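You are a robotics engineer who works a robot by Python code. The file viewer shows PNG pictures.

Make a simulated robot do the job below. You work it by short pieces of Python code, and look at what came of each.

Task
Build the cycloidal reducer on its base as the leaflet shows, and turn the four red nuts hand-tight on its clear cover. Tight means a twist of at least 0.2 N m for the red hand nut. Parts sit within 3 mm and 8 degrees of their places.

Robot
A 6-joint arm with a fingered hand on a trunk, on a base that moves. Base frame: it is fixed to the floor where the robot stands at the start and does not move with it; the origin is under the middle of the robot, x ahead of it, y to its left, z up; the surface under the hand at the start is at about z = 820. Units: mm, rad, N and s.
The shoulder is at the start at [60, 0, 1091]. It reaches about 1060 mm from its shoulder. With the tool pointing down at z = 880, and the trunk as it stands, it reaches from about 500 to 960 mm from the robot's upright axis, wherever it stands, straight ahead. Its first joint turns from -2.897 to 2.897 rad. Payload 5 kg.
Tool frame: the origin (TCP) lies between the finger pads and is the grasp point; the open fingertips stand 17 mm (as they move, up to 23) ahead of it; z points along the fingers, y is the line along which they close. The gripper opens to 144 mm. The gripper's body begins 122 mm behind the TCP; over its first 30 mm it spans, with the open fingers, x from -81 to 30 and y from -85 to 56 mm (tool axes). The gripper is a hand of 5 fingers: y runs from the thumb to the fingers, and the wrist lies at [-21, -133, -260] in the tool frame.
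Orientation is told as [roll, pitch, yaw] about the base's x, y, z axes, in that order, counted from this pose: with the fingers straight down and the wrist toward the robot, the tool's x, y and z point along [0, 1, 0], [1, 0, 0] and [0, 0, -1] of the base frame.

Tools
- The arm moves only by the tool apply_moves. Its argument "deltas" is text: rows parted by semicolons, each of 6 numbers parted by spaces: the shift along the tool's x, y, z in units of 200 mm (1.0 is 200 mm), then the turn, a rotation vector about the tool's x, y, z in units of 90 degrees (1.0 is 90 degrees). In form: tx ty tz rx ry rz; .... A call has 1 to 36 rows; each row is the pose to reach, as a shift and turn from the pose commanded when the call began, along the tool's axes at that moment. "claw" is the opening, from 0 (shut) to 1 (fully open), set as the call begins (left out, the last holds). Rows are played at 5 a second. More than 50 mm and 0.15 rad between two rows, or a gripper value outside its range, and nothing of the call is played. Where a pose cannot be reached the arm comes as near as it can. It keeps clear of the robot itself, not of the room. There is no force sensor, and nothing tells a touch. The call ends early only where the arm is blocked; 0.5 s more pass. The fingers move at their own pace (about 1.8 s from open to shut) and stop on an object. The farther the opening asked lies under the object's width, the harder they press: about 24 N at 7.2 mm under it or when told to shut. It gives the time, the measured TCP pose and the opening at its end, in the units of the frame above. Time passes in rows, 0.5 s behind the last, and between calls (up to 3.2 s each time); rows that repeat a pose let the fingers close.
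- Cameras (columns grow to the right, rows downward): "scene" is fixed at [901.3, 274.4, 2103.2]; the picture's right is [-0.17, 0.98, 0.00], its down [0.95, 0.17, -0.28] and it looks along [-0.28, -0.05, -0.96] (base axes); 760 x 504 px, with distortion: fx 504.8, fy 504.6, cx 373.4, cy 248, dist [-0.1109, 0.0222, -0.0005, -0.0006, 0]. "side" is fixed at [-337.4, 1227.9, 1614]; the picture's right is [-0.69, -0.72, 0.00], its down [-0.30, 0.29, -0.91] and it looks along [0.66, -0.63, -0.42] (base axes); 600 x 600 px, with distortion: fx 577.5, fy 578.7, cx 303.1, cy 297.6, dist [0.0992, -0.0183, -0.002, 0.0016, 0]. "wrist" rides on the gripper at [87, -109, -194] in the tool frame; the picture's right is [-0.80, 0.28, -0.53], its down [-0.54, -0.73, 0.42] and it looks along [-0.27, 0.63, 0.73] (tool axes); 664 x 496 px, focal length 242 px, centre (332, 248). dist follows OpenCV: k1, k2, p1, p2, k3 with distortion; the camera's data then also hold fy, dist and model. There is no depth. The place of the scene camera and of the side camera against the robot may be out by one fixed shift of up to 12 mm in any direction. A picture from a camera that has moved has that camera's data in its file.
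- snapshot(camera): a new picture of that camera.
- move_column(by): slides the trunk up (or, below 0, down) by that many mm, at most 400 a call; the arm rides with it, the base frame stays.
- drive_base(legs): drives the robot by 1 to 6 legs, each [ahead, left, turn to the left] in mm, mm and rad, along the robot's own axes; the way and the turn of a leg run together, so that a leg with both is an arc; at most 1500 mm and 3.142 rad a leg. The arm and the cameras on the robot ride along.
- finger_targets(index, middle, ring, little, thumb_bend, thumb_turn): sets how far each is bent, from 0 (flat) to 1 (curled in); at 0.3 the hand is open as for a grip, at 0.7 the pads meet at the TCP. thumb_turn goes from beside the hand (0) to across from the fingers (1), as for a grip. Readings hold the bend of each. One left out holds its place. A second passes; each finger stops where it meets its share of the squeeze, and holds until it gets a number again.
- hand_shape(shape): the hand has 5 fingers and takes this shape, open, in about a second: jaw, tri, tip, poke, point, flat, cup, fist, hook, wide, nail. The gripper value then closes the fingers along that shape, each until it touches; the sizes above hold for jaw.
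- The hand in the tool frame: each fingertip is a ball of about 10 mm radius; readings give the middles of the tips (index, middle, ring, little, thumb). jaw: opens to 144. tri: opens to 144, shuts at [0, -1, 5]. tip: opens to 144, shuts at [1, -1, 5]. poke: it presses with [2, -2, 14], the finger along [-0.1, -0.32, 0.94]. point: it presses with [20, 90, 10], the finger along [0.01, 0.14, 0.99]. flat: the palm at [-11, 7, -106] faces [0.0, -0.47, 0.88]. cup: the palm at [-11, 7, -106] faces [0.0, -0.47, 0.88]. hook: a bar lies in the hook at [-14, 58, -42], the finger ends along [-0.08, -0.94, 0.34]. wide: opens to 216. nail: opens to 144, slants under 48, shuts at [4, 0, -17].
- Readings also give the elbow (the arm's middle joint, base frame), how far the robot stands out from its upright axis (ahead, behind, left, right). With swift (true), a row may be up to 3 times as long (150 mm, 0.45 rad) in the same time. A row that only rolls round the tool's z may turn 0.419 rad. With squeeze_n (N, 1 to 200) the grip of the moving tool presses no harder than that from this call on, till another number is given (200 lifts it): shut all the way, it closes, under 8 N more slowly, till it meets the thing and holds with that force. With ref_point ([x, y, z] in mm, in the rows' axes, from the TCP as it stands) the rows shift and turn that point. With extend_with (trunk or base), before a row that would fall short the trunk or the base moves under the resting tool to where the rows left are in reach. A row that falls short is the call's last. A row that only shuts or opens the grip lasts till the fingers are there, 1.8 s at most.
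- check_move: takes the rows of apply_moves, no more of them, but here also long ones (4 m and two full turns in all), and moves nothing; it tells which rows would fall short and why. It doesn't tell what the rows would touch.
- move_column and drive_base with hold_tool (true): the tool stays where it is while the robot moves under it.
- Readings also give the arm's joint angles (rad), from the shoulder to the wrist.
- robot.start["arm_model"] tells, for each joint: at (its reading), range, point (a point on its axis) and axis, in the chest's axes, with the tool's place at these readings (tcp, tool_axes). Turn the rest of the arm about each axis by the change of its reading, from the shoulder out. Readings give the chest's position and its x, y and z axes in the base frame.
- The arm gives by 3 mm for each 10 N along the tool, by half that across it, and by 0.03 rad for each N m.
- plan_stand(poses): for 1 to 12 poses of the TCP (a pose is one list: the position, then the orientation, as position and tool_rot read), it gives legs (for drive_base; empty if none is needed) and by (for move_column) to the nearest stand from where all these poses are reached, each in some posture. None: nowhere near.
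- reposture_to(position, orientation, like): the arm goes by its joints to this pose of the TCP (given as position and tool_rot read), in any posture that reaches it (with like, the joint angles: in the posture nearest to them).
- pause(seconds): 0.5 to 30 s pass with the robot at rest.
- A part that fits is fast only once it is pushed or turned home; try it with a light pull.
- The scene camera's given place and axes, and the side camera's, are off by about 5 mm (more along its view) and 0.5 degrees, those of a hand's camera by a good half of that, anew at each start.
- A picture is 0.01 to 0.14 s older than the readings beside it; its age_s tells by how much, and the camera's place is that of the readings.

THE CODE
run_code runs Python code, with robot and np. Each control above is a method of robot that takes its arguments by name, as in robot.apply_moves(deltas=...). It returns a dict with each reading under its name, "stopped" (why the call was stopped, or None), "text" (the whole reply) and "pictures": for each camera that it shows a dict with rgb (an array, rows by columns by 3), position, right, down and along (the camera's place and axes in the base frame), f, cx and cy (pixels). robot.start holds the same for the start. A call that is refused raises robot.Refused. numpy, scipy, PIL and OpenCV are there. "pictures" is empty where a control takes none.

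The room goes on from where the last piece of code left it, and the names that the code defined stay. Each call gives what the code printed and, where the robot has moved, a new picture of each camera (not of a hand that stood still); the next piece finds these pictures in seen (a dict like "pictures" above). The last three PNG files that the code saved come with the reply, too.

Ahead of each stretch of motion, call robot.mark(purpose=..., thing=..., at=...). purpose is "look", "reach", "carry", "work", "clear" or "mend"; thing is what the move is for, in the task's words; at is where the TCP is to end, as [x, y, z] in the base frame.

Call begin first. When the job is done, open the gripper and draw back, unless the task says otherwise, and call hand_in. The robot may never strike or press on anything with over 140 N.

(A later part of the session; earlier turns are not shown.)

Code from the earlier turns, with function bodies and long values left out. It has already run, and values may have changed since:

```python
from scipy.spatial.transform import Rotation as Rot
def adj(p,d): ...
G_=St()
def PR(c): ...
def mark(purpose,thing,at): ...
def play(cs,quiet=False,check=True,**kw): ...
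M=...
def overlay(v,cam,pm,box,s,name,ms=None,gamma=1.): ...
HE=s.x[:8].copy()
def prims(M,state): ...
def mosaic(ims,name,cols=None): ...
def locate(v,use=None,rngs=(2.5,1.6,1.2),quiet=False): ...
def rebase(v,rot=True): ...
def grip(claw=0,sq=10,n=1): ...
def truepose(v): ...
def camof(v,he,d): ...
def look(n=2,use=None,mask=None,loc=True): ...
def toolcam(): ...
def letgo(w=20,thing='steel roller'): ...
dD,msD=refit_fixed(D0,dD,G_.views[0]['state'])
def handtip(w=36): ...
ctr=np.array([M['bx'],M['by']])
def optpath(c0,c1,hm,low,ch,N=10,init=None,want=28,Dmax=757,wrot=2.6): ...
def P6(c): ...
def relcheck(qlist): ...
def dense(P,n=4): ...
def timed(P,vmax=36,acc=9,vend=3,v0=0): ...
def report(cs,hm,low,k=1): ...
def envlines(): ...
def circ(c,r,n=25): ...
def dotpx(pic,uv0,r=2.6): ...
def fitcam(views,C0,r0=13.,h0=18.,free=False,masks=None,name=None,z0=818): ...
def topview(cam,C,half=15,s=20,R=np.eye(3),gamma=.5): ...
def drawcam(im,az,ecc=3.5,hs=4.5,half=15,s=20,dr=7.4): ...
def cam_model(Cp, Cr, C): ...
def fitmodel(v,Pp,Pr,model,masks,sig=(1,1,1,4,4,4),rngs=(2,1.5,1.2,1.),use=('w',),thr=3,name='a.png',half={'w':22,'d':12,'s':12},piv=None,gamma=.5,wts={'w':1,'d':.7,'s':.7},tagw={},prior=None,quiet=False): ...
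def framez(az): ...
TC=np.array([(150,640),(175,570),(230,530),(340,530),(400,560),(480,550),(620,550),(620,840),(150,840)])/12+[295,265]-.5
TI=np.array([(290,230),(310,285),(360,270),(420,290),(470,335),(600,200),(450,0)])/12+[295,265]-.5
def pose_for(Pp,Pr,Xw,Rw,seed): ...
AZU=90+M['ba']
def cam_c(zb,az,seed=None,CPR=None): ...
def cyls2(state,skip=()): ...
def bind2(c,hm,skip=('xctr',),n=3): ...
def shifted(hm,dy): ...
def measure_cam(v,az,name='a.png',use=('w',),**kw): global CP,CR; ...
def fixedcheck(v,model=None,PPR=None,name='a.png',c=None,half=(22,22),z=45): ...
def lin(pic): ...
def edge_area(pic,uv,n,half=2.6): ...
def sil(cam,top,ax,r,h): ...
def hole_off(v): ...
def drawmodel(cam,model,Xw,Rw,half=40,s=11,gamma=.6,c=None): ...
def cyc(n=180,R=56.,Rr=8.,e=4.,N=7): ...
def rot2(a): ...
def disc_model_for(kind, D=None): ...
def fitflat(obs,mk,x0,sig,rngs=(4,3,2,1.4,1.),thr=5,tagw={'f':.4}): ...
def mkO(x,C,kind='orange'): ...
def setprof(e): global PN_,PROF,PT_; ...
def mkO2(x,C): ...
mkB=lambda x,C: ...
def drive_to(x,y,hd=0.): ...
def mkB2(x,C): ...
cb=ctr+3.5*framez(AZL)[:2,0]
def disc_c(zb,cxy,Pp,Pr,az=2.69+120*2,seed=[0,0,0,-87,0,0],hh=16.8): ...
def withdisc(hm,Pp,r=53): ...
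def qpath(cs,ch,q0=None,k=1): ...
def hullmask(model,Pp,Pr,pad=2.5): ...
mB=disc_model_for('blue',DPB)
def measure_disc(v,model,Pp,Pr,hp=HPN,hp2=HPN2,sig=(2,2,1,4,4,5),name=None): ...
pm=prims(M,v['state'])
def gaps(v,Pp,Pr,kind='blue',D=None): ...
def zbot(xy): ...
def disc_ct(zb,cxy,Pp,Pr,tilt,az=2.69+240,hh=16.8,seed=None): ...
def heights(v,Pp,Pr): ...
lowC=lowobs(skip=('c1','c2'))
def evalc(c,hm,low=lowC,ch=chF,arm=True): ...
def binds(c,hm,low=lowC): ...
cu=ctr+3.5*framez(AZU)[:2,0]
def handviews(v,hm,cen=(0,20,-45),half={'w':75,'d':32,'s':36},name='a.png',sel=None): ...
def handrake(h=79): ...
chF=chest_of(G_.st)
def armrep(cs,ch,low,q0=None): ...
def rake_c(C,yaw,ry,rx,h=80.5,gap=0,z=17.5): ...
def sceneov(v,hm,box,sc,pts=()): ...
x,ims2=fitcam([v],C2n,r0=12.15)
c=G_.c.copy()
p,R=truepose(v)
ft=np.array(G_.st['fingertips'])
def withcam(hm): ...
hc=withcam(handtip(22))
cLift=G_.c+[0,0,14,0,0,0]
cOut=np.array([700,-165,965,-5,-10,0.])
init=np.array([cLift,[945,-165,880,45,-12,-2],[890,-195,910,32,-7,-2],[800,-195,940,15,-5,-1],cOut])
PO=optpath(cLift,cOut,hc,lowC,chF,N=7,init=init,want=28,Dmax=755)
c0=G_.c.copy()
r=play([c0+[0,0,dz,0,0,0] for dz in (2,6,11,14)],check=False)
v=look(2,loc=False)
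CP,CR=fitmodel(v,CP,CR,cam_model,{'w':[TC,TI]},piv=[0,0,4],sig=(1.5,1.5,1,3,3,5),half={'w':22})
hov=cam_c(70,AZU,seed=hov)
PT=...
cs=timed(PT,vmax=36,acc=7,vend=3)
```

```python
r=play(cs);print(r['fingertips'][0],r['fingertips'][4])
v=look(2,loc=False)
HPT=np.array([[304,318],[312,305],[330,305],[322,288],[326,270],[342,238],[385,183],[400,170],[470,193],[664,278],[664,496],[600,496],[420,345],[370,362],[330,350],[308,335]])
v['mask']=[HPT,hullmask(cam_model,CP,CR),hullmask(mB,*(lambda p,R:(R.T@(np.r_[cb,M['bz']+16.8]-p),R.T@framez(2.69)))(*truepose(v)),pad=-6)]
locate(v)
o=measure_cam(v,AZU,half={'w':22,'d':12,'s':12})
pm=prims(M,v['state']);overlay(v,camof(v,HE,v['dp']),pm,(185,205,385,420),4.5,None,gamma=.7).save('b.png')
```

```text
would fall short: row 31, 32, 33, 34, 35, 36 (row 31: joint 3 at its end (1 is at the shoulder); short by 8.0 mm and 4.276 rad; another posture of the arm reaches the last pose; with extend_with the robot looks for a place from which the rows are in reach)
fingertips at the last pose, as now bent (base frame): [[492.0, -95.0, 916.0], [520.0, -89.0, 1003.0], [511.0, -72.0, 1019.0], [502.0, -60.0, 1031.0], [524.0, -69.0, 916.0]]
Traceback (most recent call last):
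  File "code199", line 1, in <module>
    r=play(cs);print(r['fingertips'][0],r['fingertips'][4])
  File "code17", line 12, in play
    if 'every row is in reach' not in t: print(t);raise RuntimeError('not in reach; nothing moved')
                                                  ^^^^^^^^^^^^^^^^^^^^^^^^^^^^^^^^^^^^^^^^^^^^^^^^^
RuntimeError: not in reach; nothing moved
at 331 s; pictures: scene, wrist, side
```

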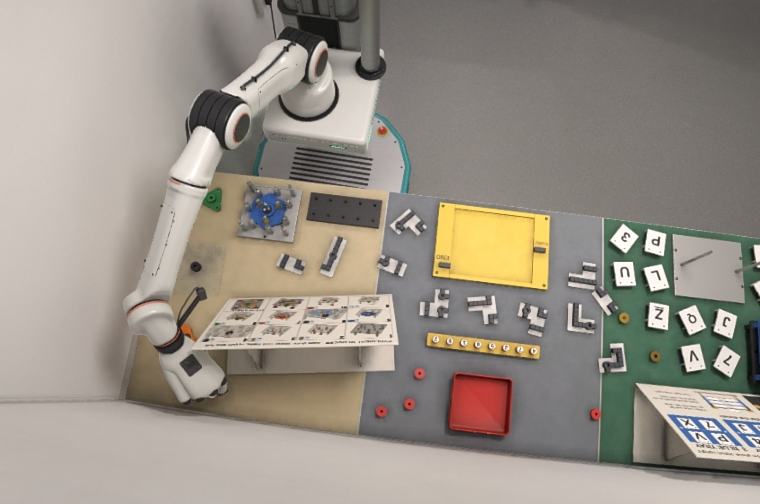

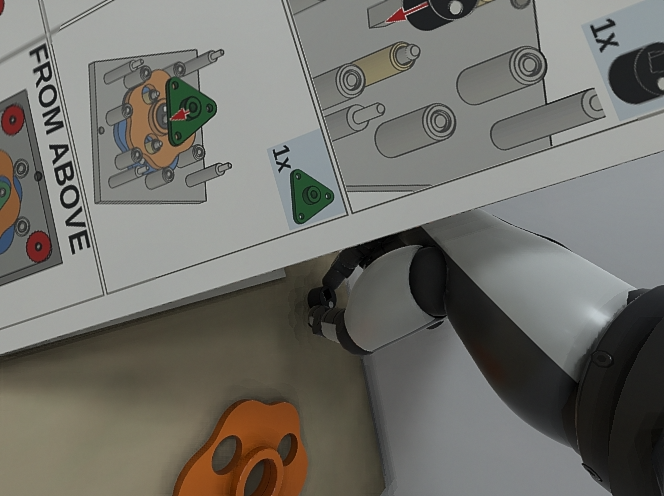

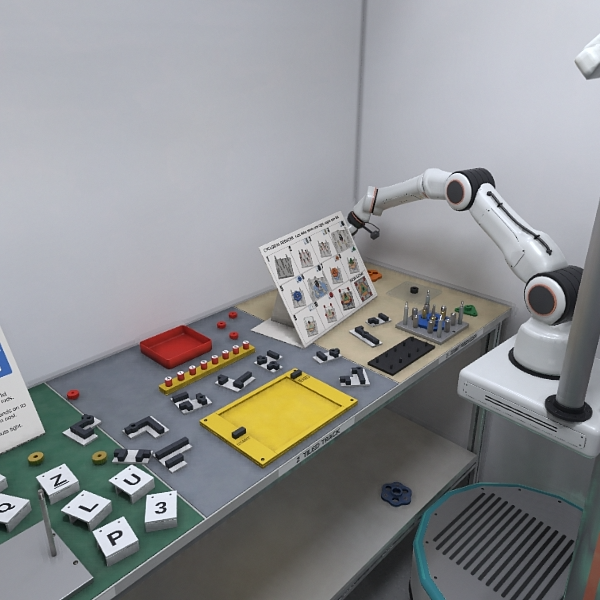

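```python
def rows(cs):
    p0,R0_=PR(G_.c);out=[];prev=np.zeros(3)
    for c in cs:
        p,R=PR(c);w=Rot.from_matrix(R0_.T@R).as_rotvec();n=np.linalg.norm(w)
        if n>1e-6:
            alt=w*(1-2*np.pi/n)
            if np.linalg.norm(alt-prev)<np.linalg.norm(w-prev): w=alt
        prev=w;out.append(' '.join('%.5f'%x for x in np.r_[R0_.T@(p-p0)/200,w/(np.pi/2)]))
    return '; '.join(out)
print(rows(cs).split('; ')[26:]);print(robot.check_move(deltas=rows(cs))['text'])
```

```text
['1.48618 -1.12045 -0.99982 0.46285 -0.00554 1.65698', '1.53634 -1.13333 -1.00622 0.48546 -0.00968 1.73134', '1.58682 -1.14598 -1.00791 0.50844 -0.01413 1.80556', '1.63487 -1.15760 -1.00381 0.53103 -0.01799 1.87395', '1.67742 -1.16749 -0.99524 0.55187 -0.02058 1.93186', '1.71402 -1.17569 -0.98394 0.57043 -0.02184 1.97935', '1.74518 -1.18241 -0.96666 0.58576 -0.02223 2.01679', '1.77287 -1.18800 -0.93324 0.59687 -0.02222 2.04435', '1.78917 -1.19090 -0.89229 0.60008 -0.02223 2.05416', '1.79502 -1.19187 -0.87339 0.60056 -0.02225 2.05643']
every row is in reach
fingertips at the last pose, as now bent (base frame): [[492.0, -95.0, 916.0], [520.0, -89.0, 1003.0], [511.0, -72.0, 1019.0], [502.0, -60.0, 1031.0], [524.0, -69.0, 916.0]]
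at 331 s; pictures: scene, wrist, side
```

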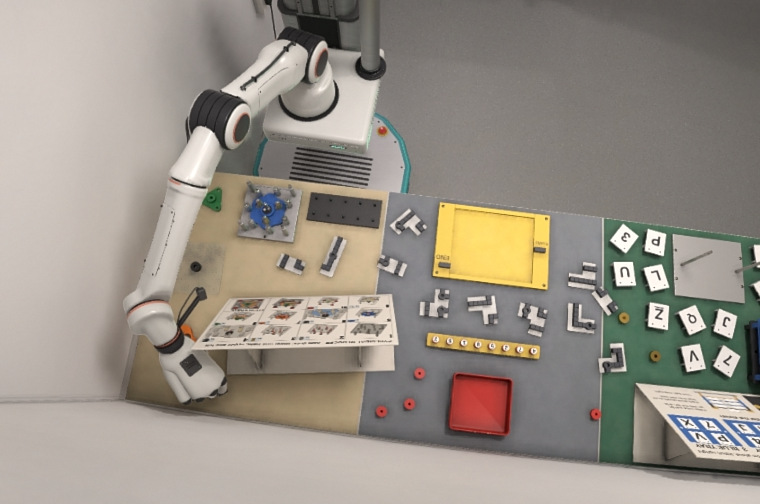

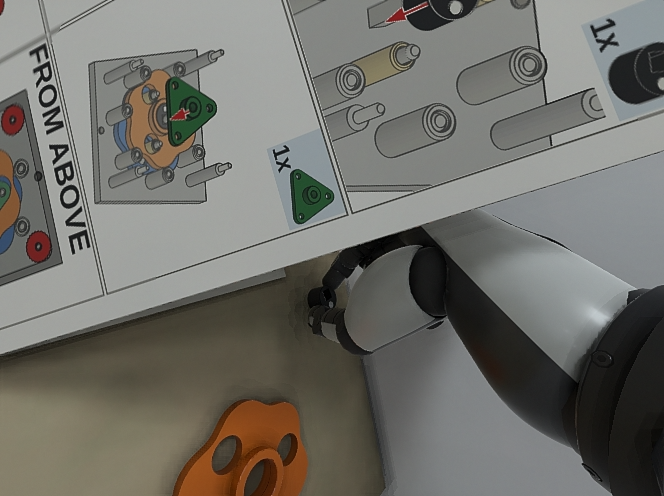

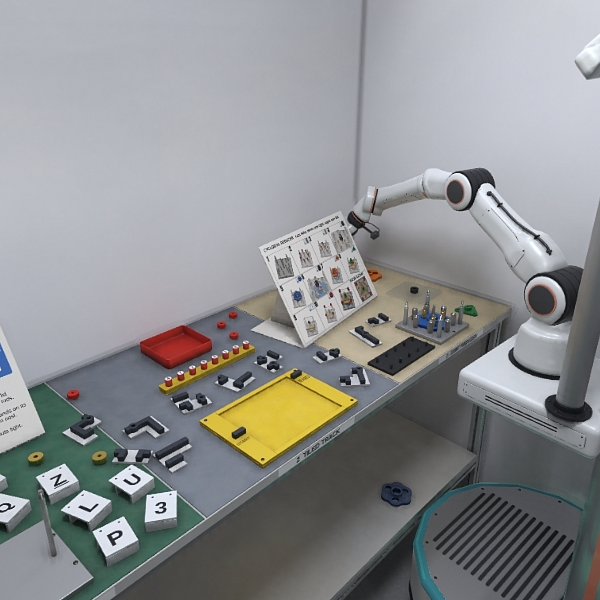

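```python
r=play(cs);print(r['fingertips'][0],r['fingertips'][4])
v=look(2,loc=False)
HPT=np.array([[304,318],[312,305],[330,305],[322,288],[326,270],[342,238],[385,183],[400,170],[470,193],[664,278],[664,496],[600,496],[420,345],[370,362],[330,350],[308,335]])
def lowdisc_mask(X,uv): return np.zeros(len(X),bool)
def seated_mask(v,model,cxy,ztop,pad=0):
    p,R=truepose(v);return hullmask(model,R.T@(np.r_[cxy,M['bz']+ztop]-p),R.T@framez(2.69),pad=pad)
v['mask']=[HPT,hullmask(cam_model,CP,CR)]
locate(v)
o=measure_cam(v,AZU,half={'w':22,'d':12,'s':12})
pm=prims(M,v['state']);overlay(v,camof(v,HE,v['dp']),pm,(185,205,385,420),4.5,None,gamma=.7).save('b.png')
```

```text
t 338.4 v 115 cmd [ 509.42  -82.34  919.92 -139.81  -16.53   -0.75] err [0.28 0.14 2.78] [-0.02 -0.02  0.3 ] w 23.0 stop None q [-0.026, 0.269, 0.0, 1.922, -0.873, 2.004, 1.766] chest [99.7, -47.7, 1051.6]
[-0.3, 20.9, 5.5] [-0.3, -19.5, 3.3]
locate n 374 med 0.2 dp [ 1.17 -0.37 -0.72] [ 0.03 -0.02  0.03]
fit x [ 0.2  -0.21 -0.06 -0.6  -0.03 -1.03] sd [0.2  0.27 0.45 1.01 0.72 1.41] n [59] cost 0.12
top [0.2  0.57 3.87] hole bottom - shaft foot [ 2.03 -0.02 71.33] lean [-0.27 -0.18] daz 1.4562288588418255
at 338 s; pictures: scene, wrist, side, a.png, b.png
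```

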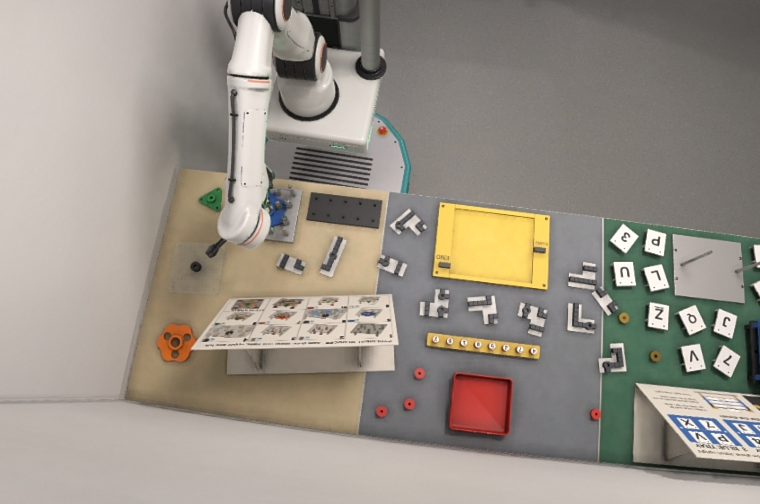

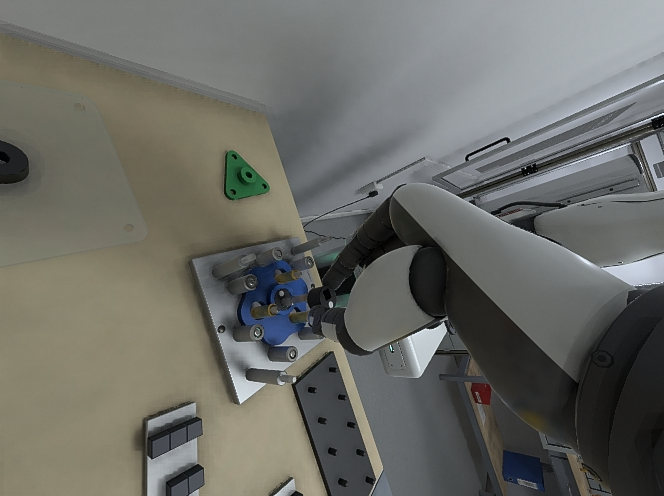

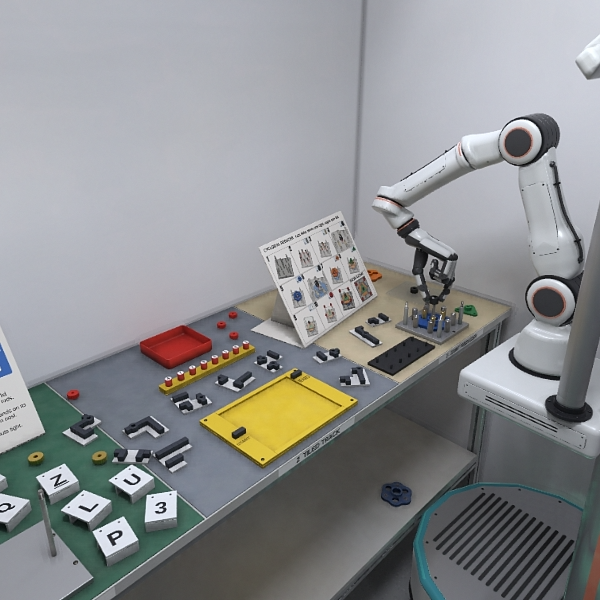

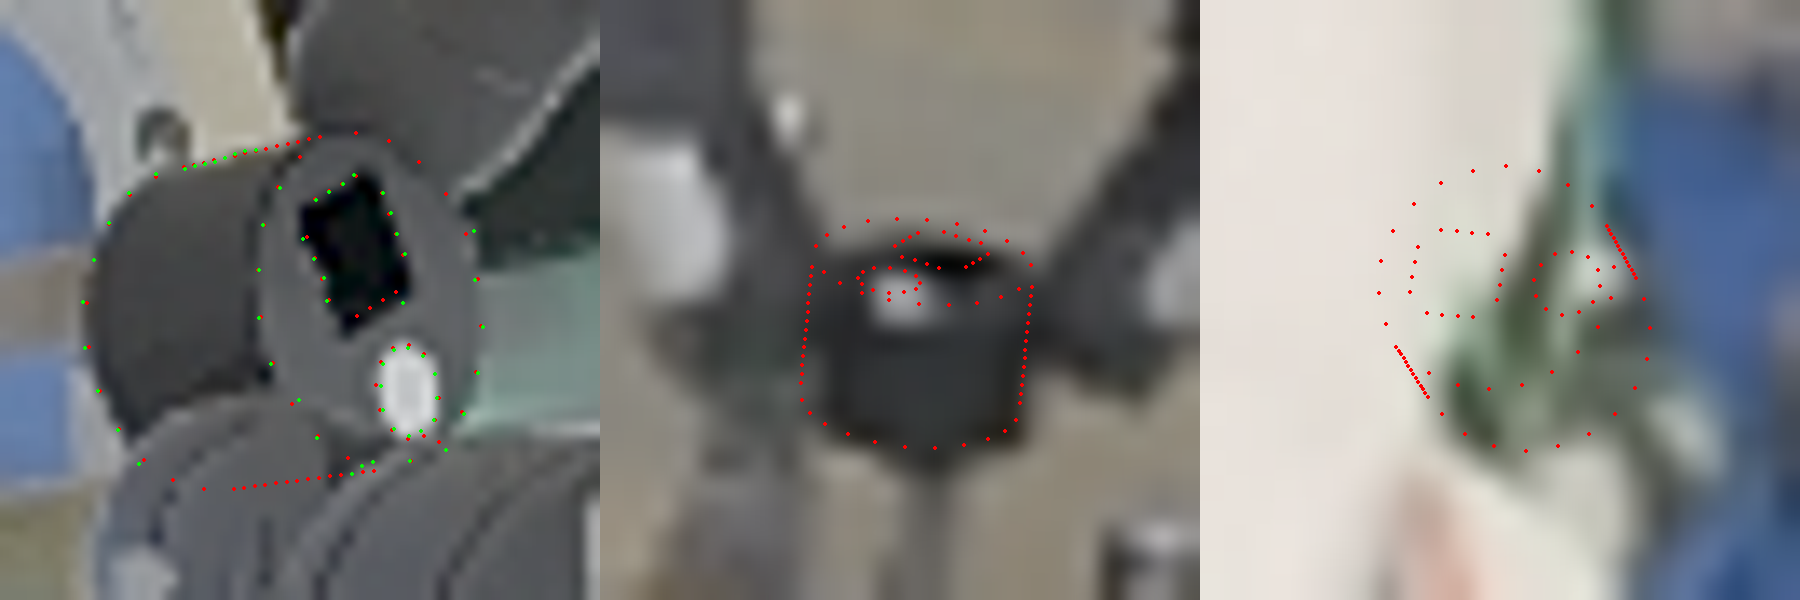

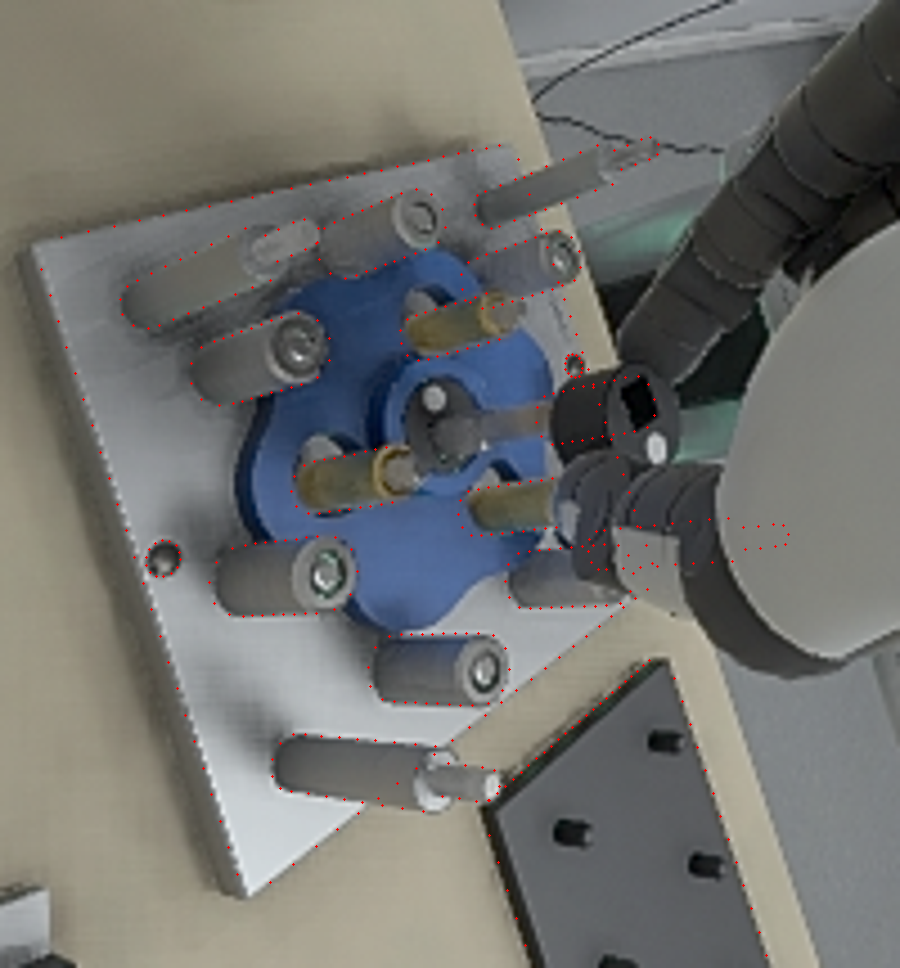

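```python
v=look(6,loc=False);v['mask']=[HPT,hullmask(cam_model,CP,CR)];locate(v)
o=measure_cam(v,AZU,name=None)
fixedcheck(v,cam_model,(CP,CR),half=(18,18),z=58)
tc=toolcam();ray=(CP-tc['position']);ray/=np.linalg.norm(ray);p,R=truepose(v);print(R@ray)
```

```text
locate n 374 med 0.21 dp [ 1.17 -0.37 -0.72] [ 0.03 -0.02  0.03]
fit x [ 0.03 -0.07 -0.08 -0.17  0.11 -0.4 ] sd [0.2  0.27 0.44 1.   0.72 1.4 ] n [60] cost 0.13
top [0.22 0.49 3.79] hole bottom - shaft foot [ 2.16 -0.04 71.4 ] lean [-0.24 -0.29] daz 1.8880253665047348
[-0.73  0.13 -0.67]
at 338 s; pictures: a.png
```

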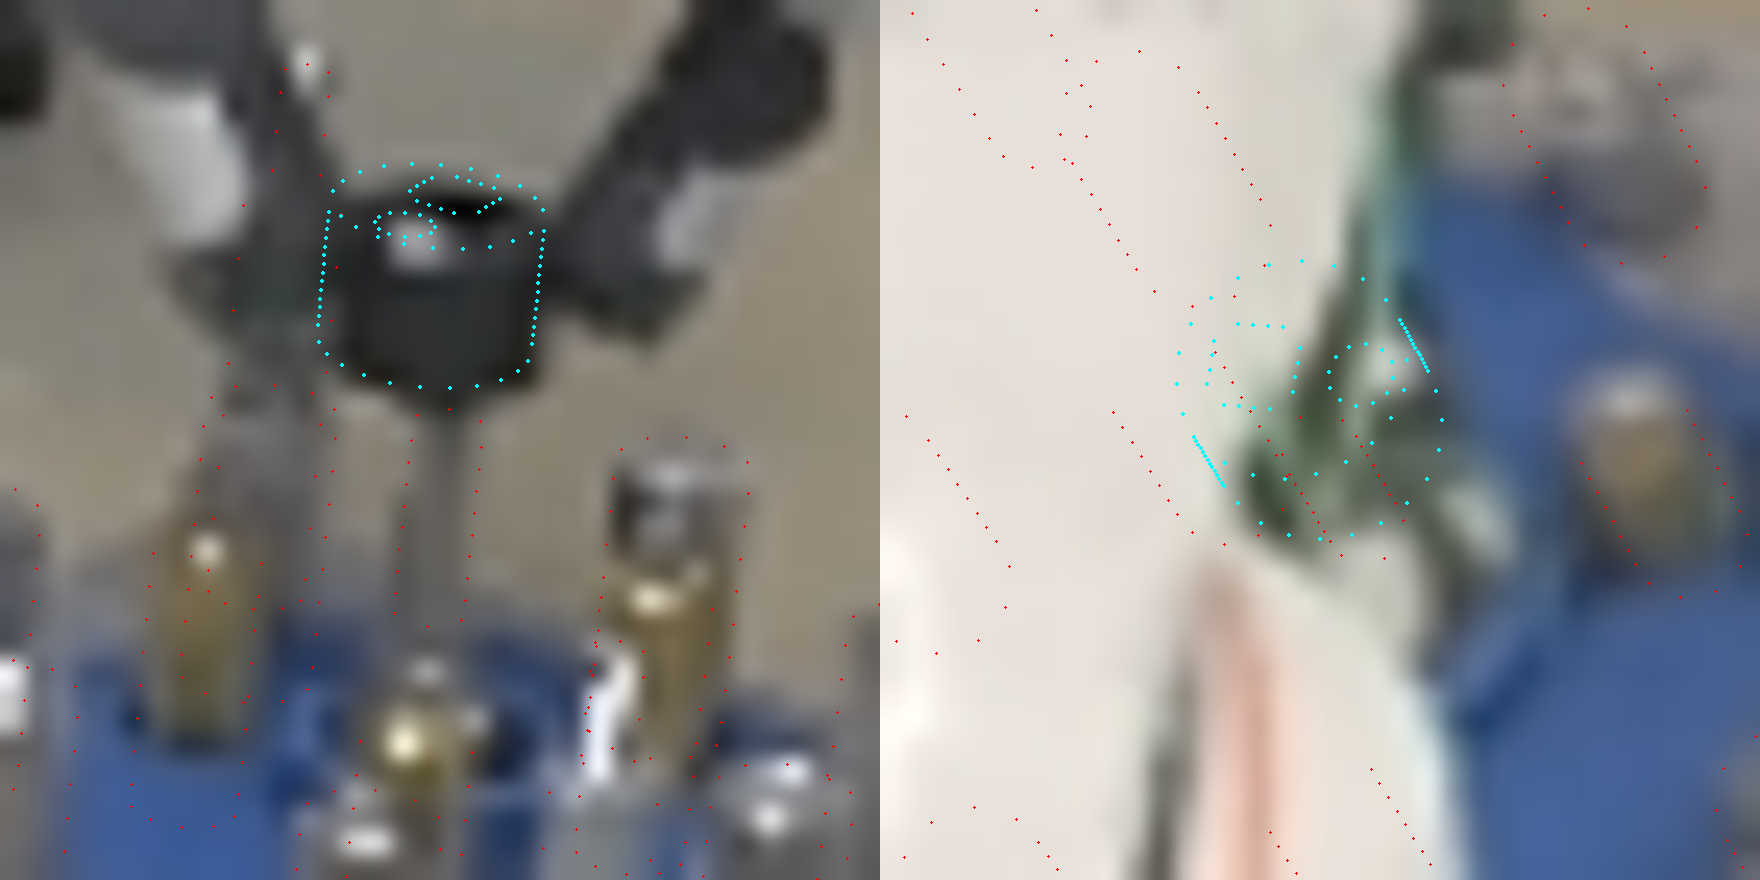

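```python
DEEP=2.2
def camtrue(): 
    ray=(CP-toolcam()['position']);ray/=np.linalg.norm(ray);return CP+DEEP*ray,CR
def cam_c2(zb,az=AZU,off=(0,0)):
    Cp,Cr=camtrue();F=framez(az);return pose_for(Cp,Cr,np.r_[ctr+3.5*F[:2,0]+off,M['bz']+zb+18],F,G_.c)
def mcam(n=3,name='a.png',half={'w':22,'d':12}):
    global v
    v=look(n,loc=False);v['mask']=[HPT,hullmask(cam_model,CP,CR)];locate(v,quiet=True);measure_cam(v,AZU,name=name,half=half)
    Cp,Cr=camtrue();p,R=truepose(v);o=p+R@(Cp-3.5*Cr[:,0]+18*Cr[:,2])-np.r_[ctr,M['bz']];print('TRUE hole',o,G_.st['fingertips'][0],G_.st['fingertips'][4]);return o
rebase(v,rot=True)
tg=cam_c2(64);c0=G_.c.copy();print(tg-c0)
r=play([c0+(tg-c0)*s for s in (.5,1)],check=False)
o=mcam()
```

```text
true-cmd [ 1.71  0.05  1.32  0.3   0.   -0.04]
[-0.52 -0.95 -5.9  -1.89 -0.06  0.36]
t 339.3 v 117 cmd [ 510.61  -83.24  915.33 -141.4   -16.59   -0.42] err [-2.21  0.64  1.07] [ 0.39 -0.08 -0.  ] w 23.0 stop None q [-0.012, 0.274, 0.0, 1.927, -0.841, 1.981, 1.789] chest [99.6, -47.7, 1051.6]
fit x [-0.   -0.03 -0.07 -0.16 -0.1  -0.13] sd [0.2  0.27 0.44 0.95 0.68 1.4 ] n [60] cost 0.11
top [0.23 0.46 3.72] hole bottom - shaft foot [ 1.59 -0.27 65.58] lean [-0.05  0.3 ] daz 0.22700744182867538
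TRUE hole [-0.02  0.59 64.1 ] [-0.3, 20.9, 5.5] [-0.3, -19.5, 3.3]
at 339 s; pictures: scene, wrist, side, a.png
```

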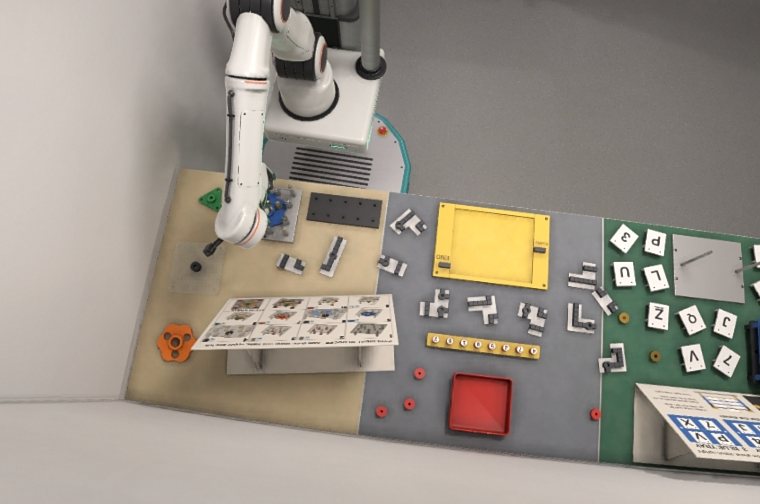

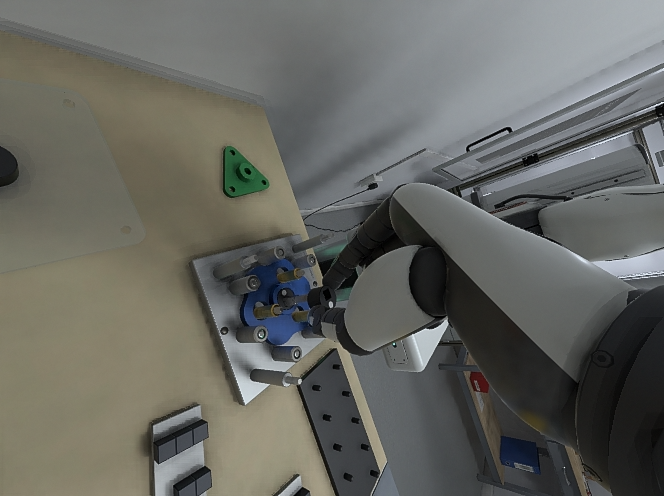

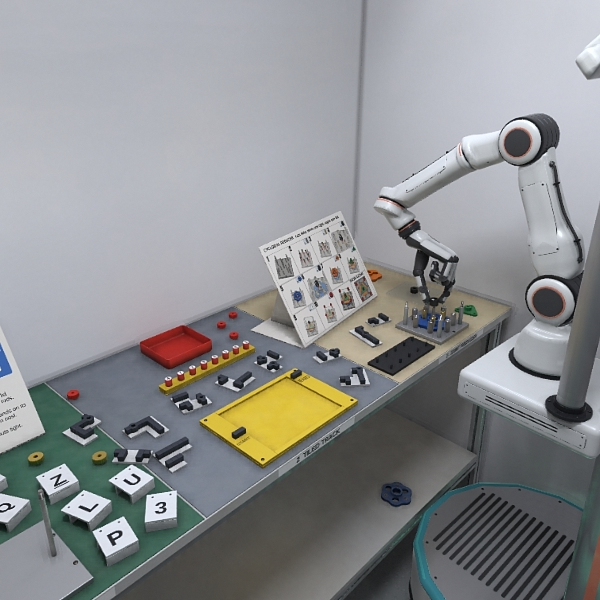

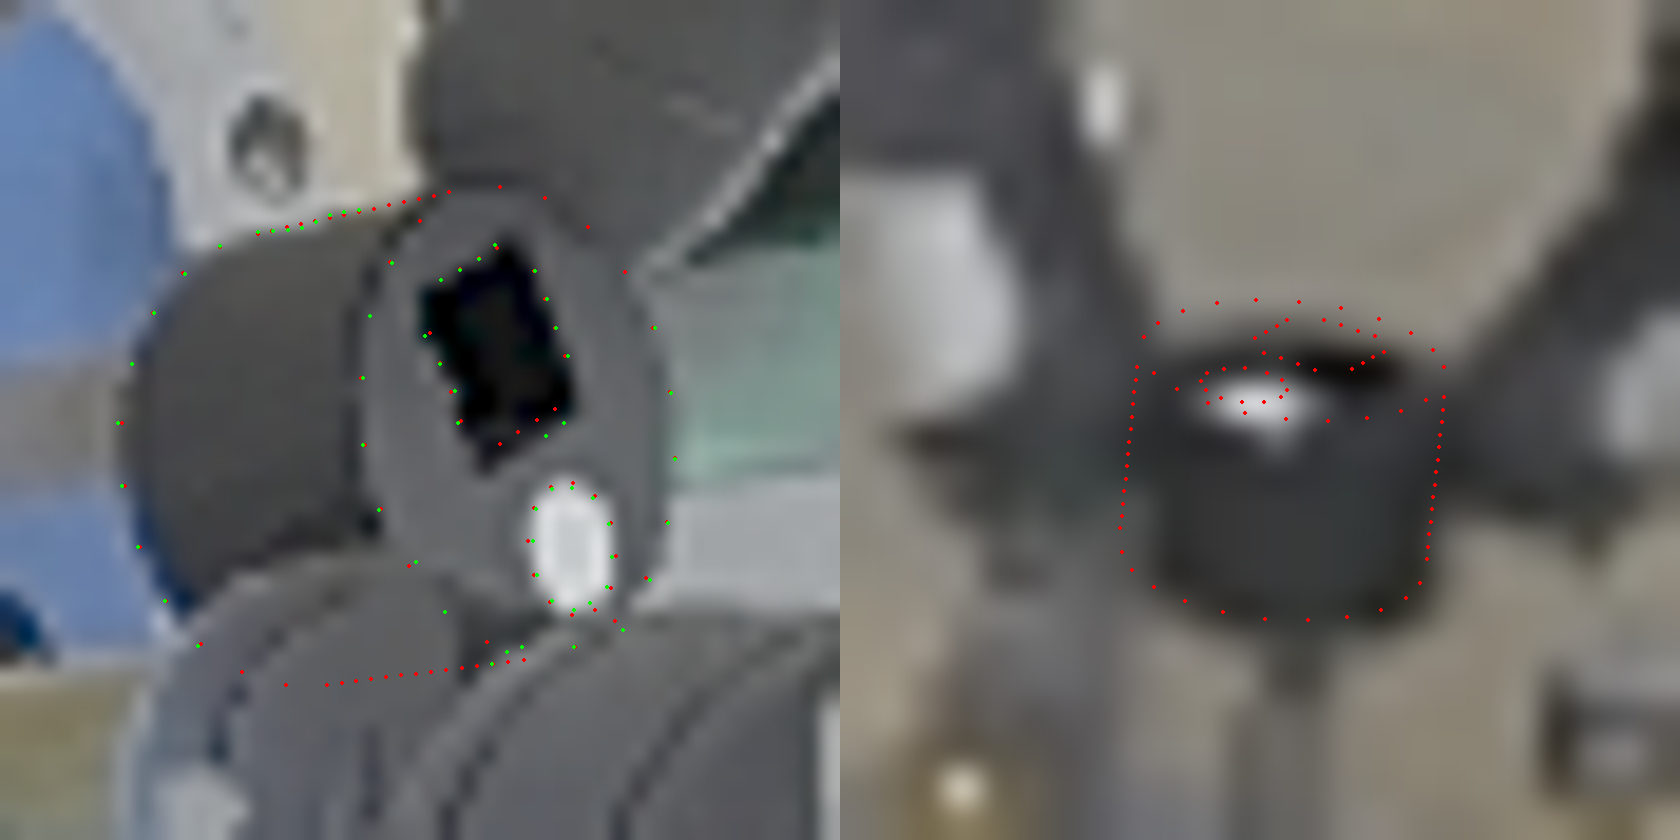

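```python
c0=G_.c.copy();cor=np.array([0,-.55,0,0,0,0])
r=play([c0+cor+[0,0,-dz,0,0,0] for dz in (1,2.5,4,6,8)],check=False)
o=mcam()
```

```text
t 340.7 v 118 cmd [ 510.61  -83.79  907.33 -141.4   -16.59   -0.42] err [-2.31  1.09  0.77] [ 0.24  0.02 -0.46] w 23.0 stop None q [-0.009, 0.288, 0.0, 1.934, -0.826, 1.957, 1.81] chest [99.7, -47.7, 1051.6]
fit x [ 0.03 -0.03 -0.04  0.31 -0.22 -0.01] sd [0.2  0.27 0.44 0.97 0.69 1.41] n [59] cost 0.1
top [0.27 0.45 3.68] hole bottom - shaft foot [ 1.64 -0.7  57.11] lean [-0.06  0.6 ] daz -0.34212648973812065
TRUE hole [ 0.03  0.17 55.64] [-0.3, 20.9, 5.5] [-0.3, -19.5, 3.3]
at 341 s; pictures: scene, wrist, side, a.png
```

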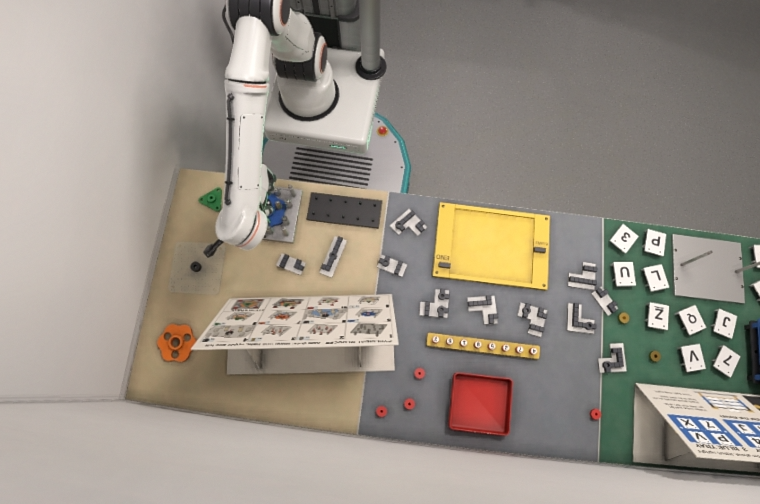

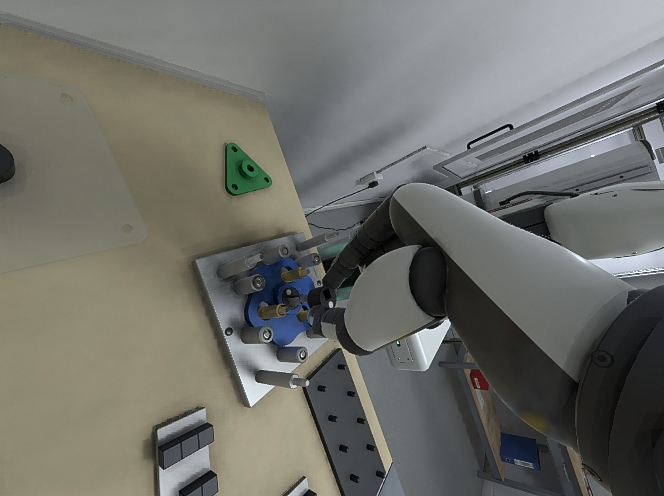

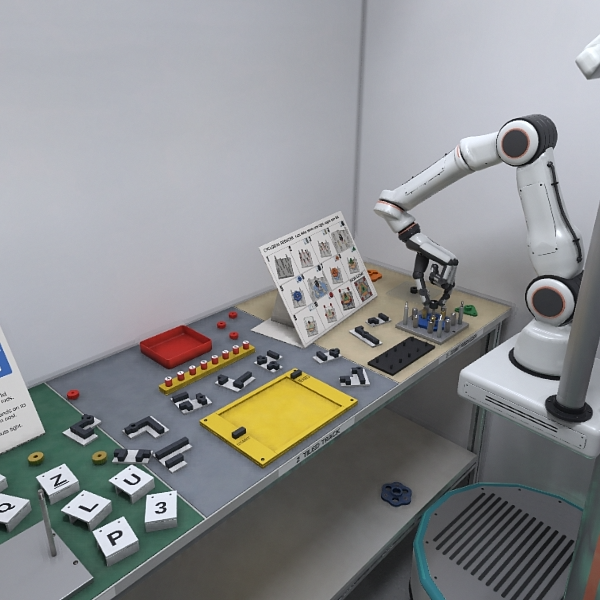

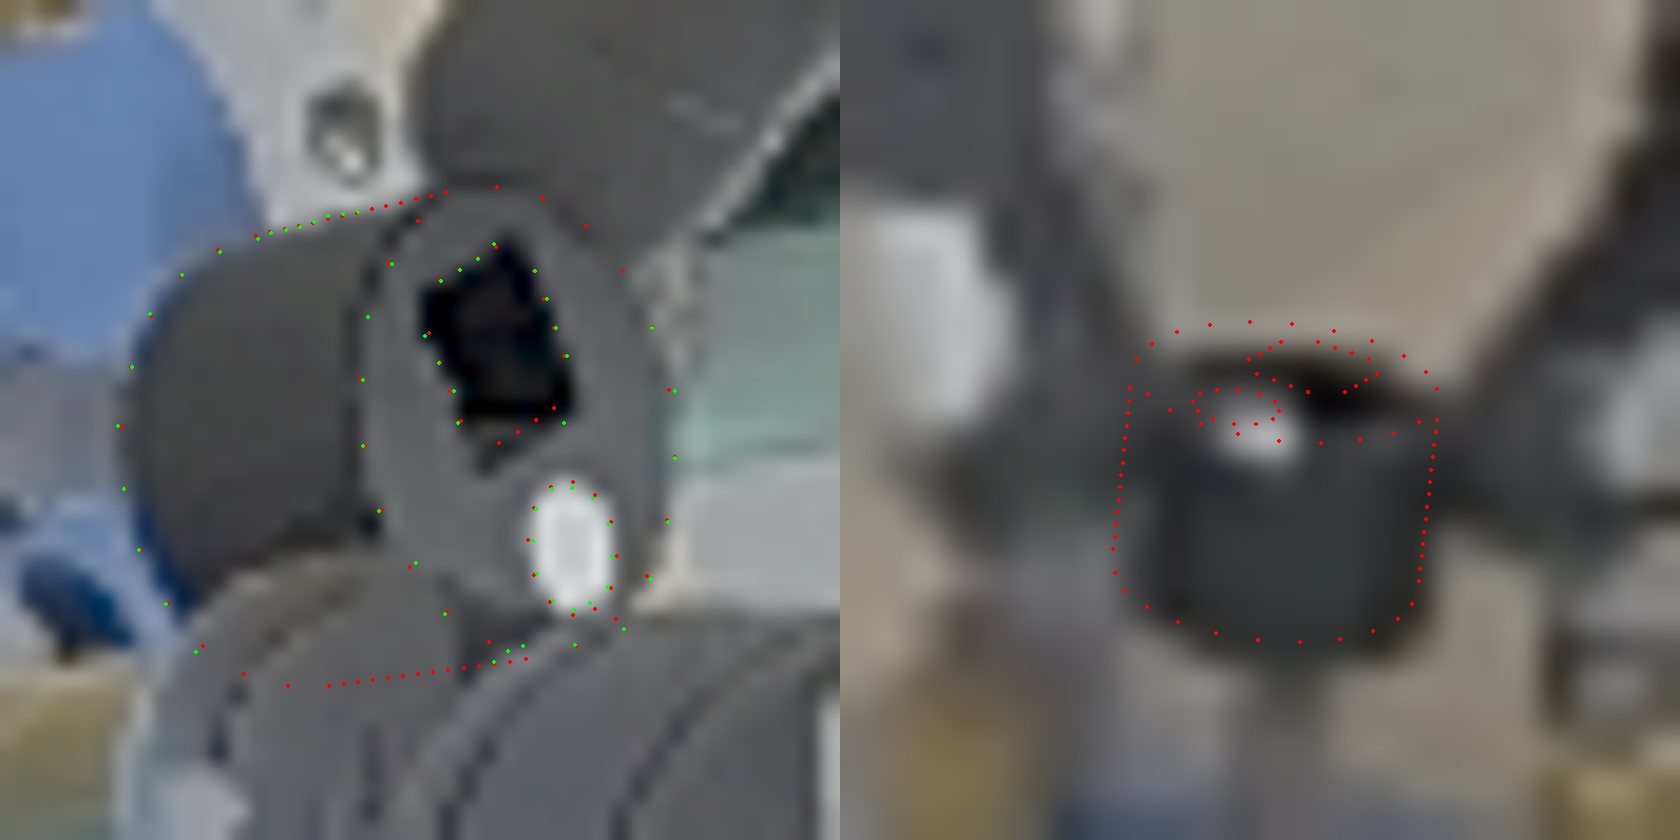

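```python
for zb in (34,31,28,25): print(zb,bind2(cam_c2(zb),handtip(22),skip=('xctr','xcam')),bind2(cam_c2(zb),handtip(30),skip=('xctr','xcam')))
c0=G_.c.copy()
r=play([c0+[0,0,-dz,0,0,0] for dz in (3,8,13,17,19.5,22,24.5,26.5)],check=False)
o=mcam()
```

```text
34 [('pin2', 6.4, 0), ('pin0', 7.8, 13), ('outS2', 8.7, 27)] [('pin2', 4.9, 0), ('outS2', 7.9, 0), ('pin0', 8.4, 13)]
31 [('pin2', 4.9, 0), ('pin0', 6.3, 13), ('outS2', 6.5, 0)] [('pin2', 3.3, 0), ('outS2', 5.4, 0), ('pin0', 7.0, 13)]
28 [('pin2', 3.1, 1), ('outS2', 4.3, 0), ('pin0', 5.2, 13)] [('pin2', 1.9, 1), ('outS2', 3.1, 0), ('pin0', 5.9, 13)]
25 [('pin2', 1.4, 1), ('outS2', 2.6, 0), ('outS0', 4.0, 13)] [('pin2', 0.1, 1), ('outS2', 1.1, 0), ('outS0', 4.6, 13)]
t 342.5 v 119 cmd [ 510.61  -83.79  880.83 -141.4   -16.59   -0.42] err [-0.31  0.69 -0.83] [ 0.22 -0.15 -0.52] w 23.0 stop None q [-0.009, 0.328, 0.0, 1.951, -0.785, 1.874, 1.861] chest [99.8, -47.8, 1051.6]
fit x [ 0.11  0.02  0.08 -0.11 -0.33 -1.19] sd [0.22 0.28 0.45 1.05 0.87 1.64] n [58] cost 0.18
top [0.4  0.48 3.75] hole bottom - shaft foot [ 1.81 -1.07 30.84] lean [-0.01  1.04] daz 0.8325179412546504
TRUE hole [ 0.2  -0.2  29.37] [-0.3, 20.9, 5.5] [-0.3, -19.5, 3.3]
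at 343 s; pictures: scene, wrist, side, a.png
```

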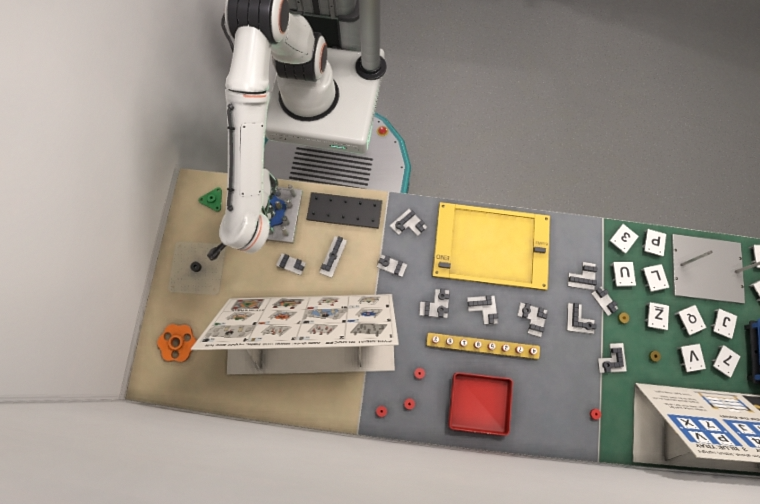

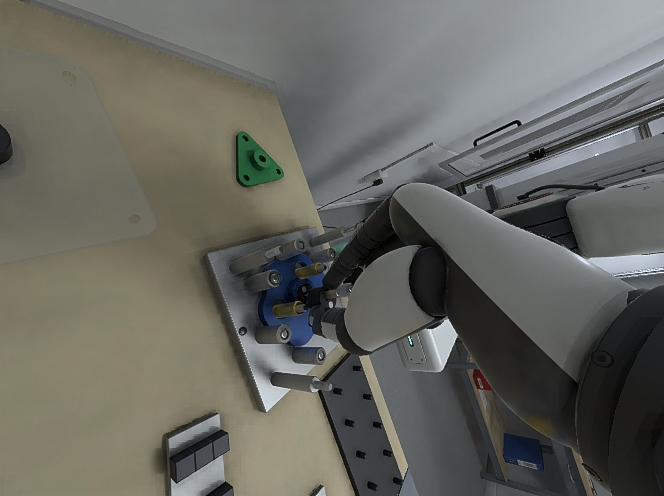

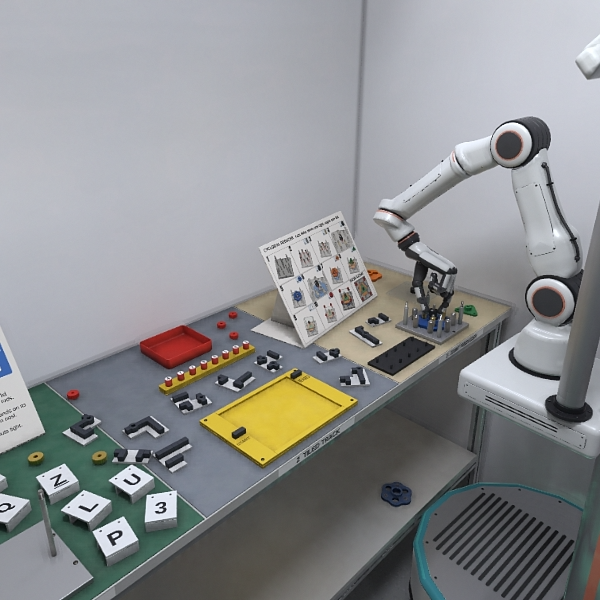

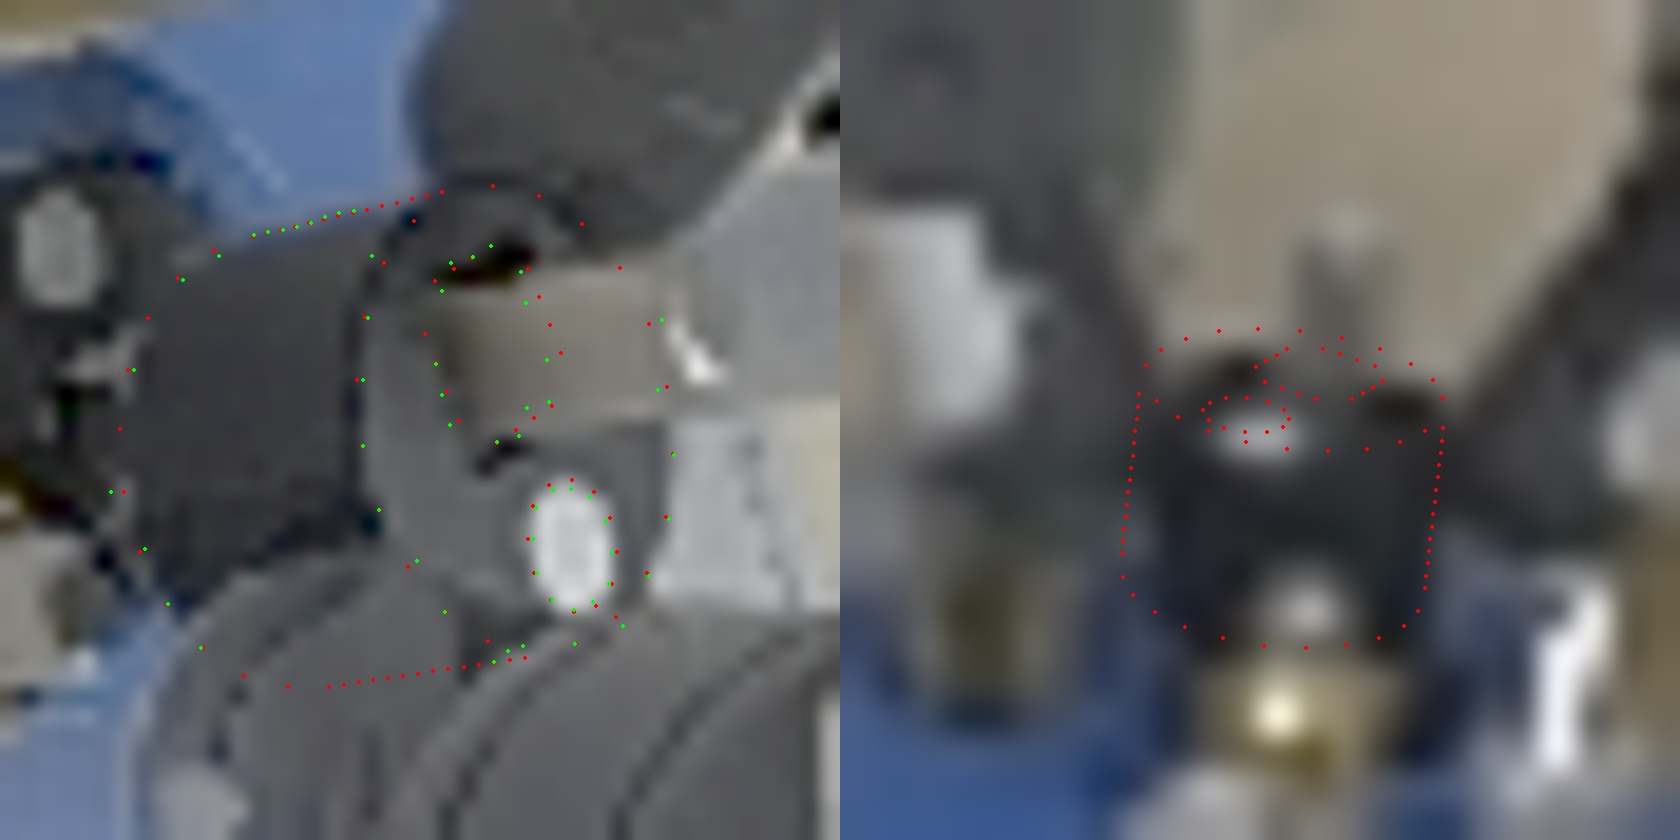

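```python
letgo(29,'upper cam')
v=look(3,loc=False);v['mask']=[HPT,hullmask(cam_model,CP,CR,8)];locate(v)
cam=camof(v,HE,v['dp']);F=framez(AZU)
mosaic([drawmodel(cam,cam_model,np.r_[cu,M['bz']+36],F,half=28,s=15,gamma=.5),drawmodel(adj(v['d'],dD),cam_model,np.r_[cu,M['bz']+36],F,half=14,s=30)],'a.png')
```

```text
t 343.8 v 120 cmd [ 510.61  -83.79  880.83 -141.4   -16.59   -0.42] err [-0.41  0.79 -0.63] [ 0.25 -0.19 -0.52] w 28.5 stop None q [-0.007, 0.328, 0.0, 1.951, -0.785, 1.874, 1.861] chest [99.7, -47.8, 1051.6]
locate n 316 med 0.2 dp [ 0.26 -0.62  0.04] [0.06 0.01 0.02]
at 344 s; pictures: scene, wrist, side, a.png
```

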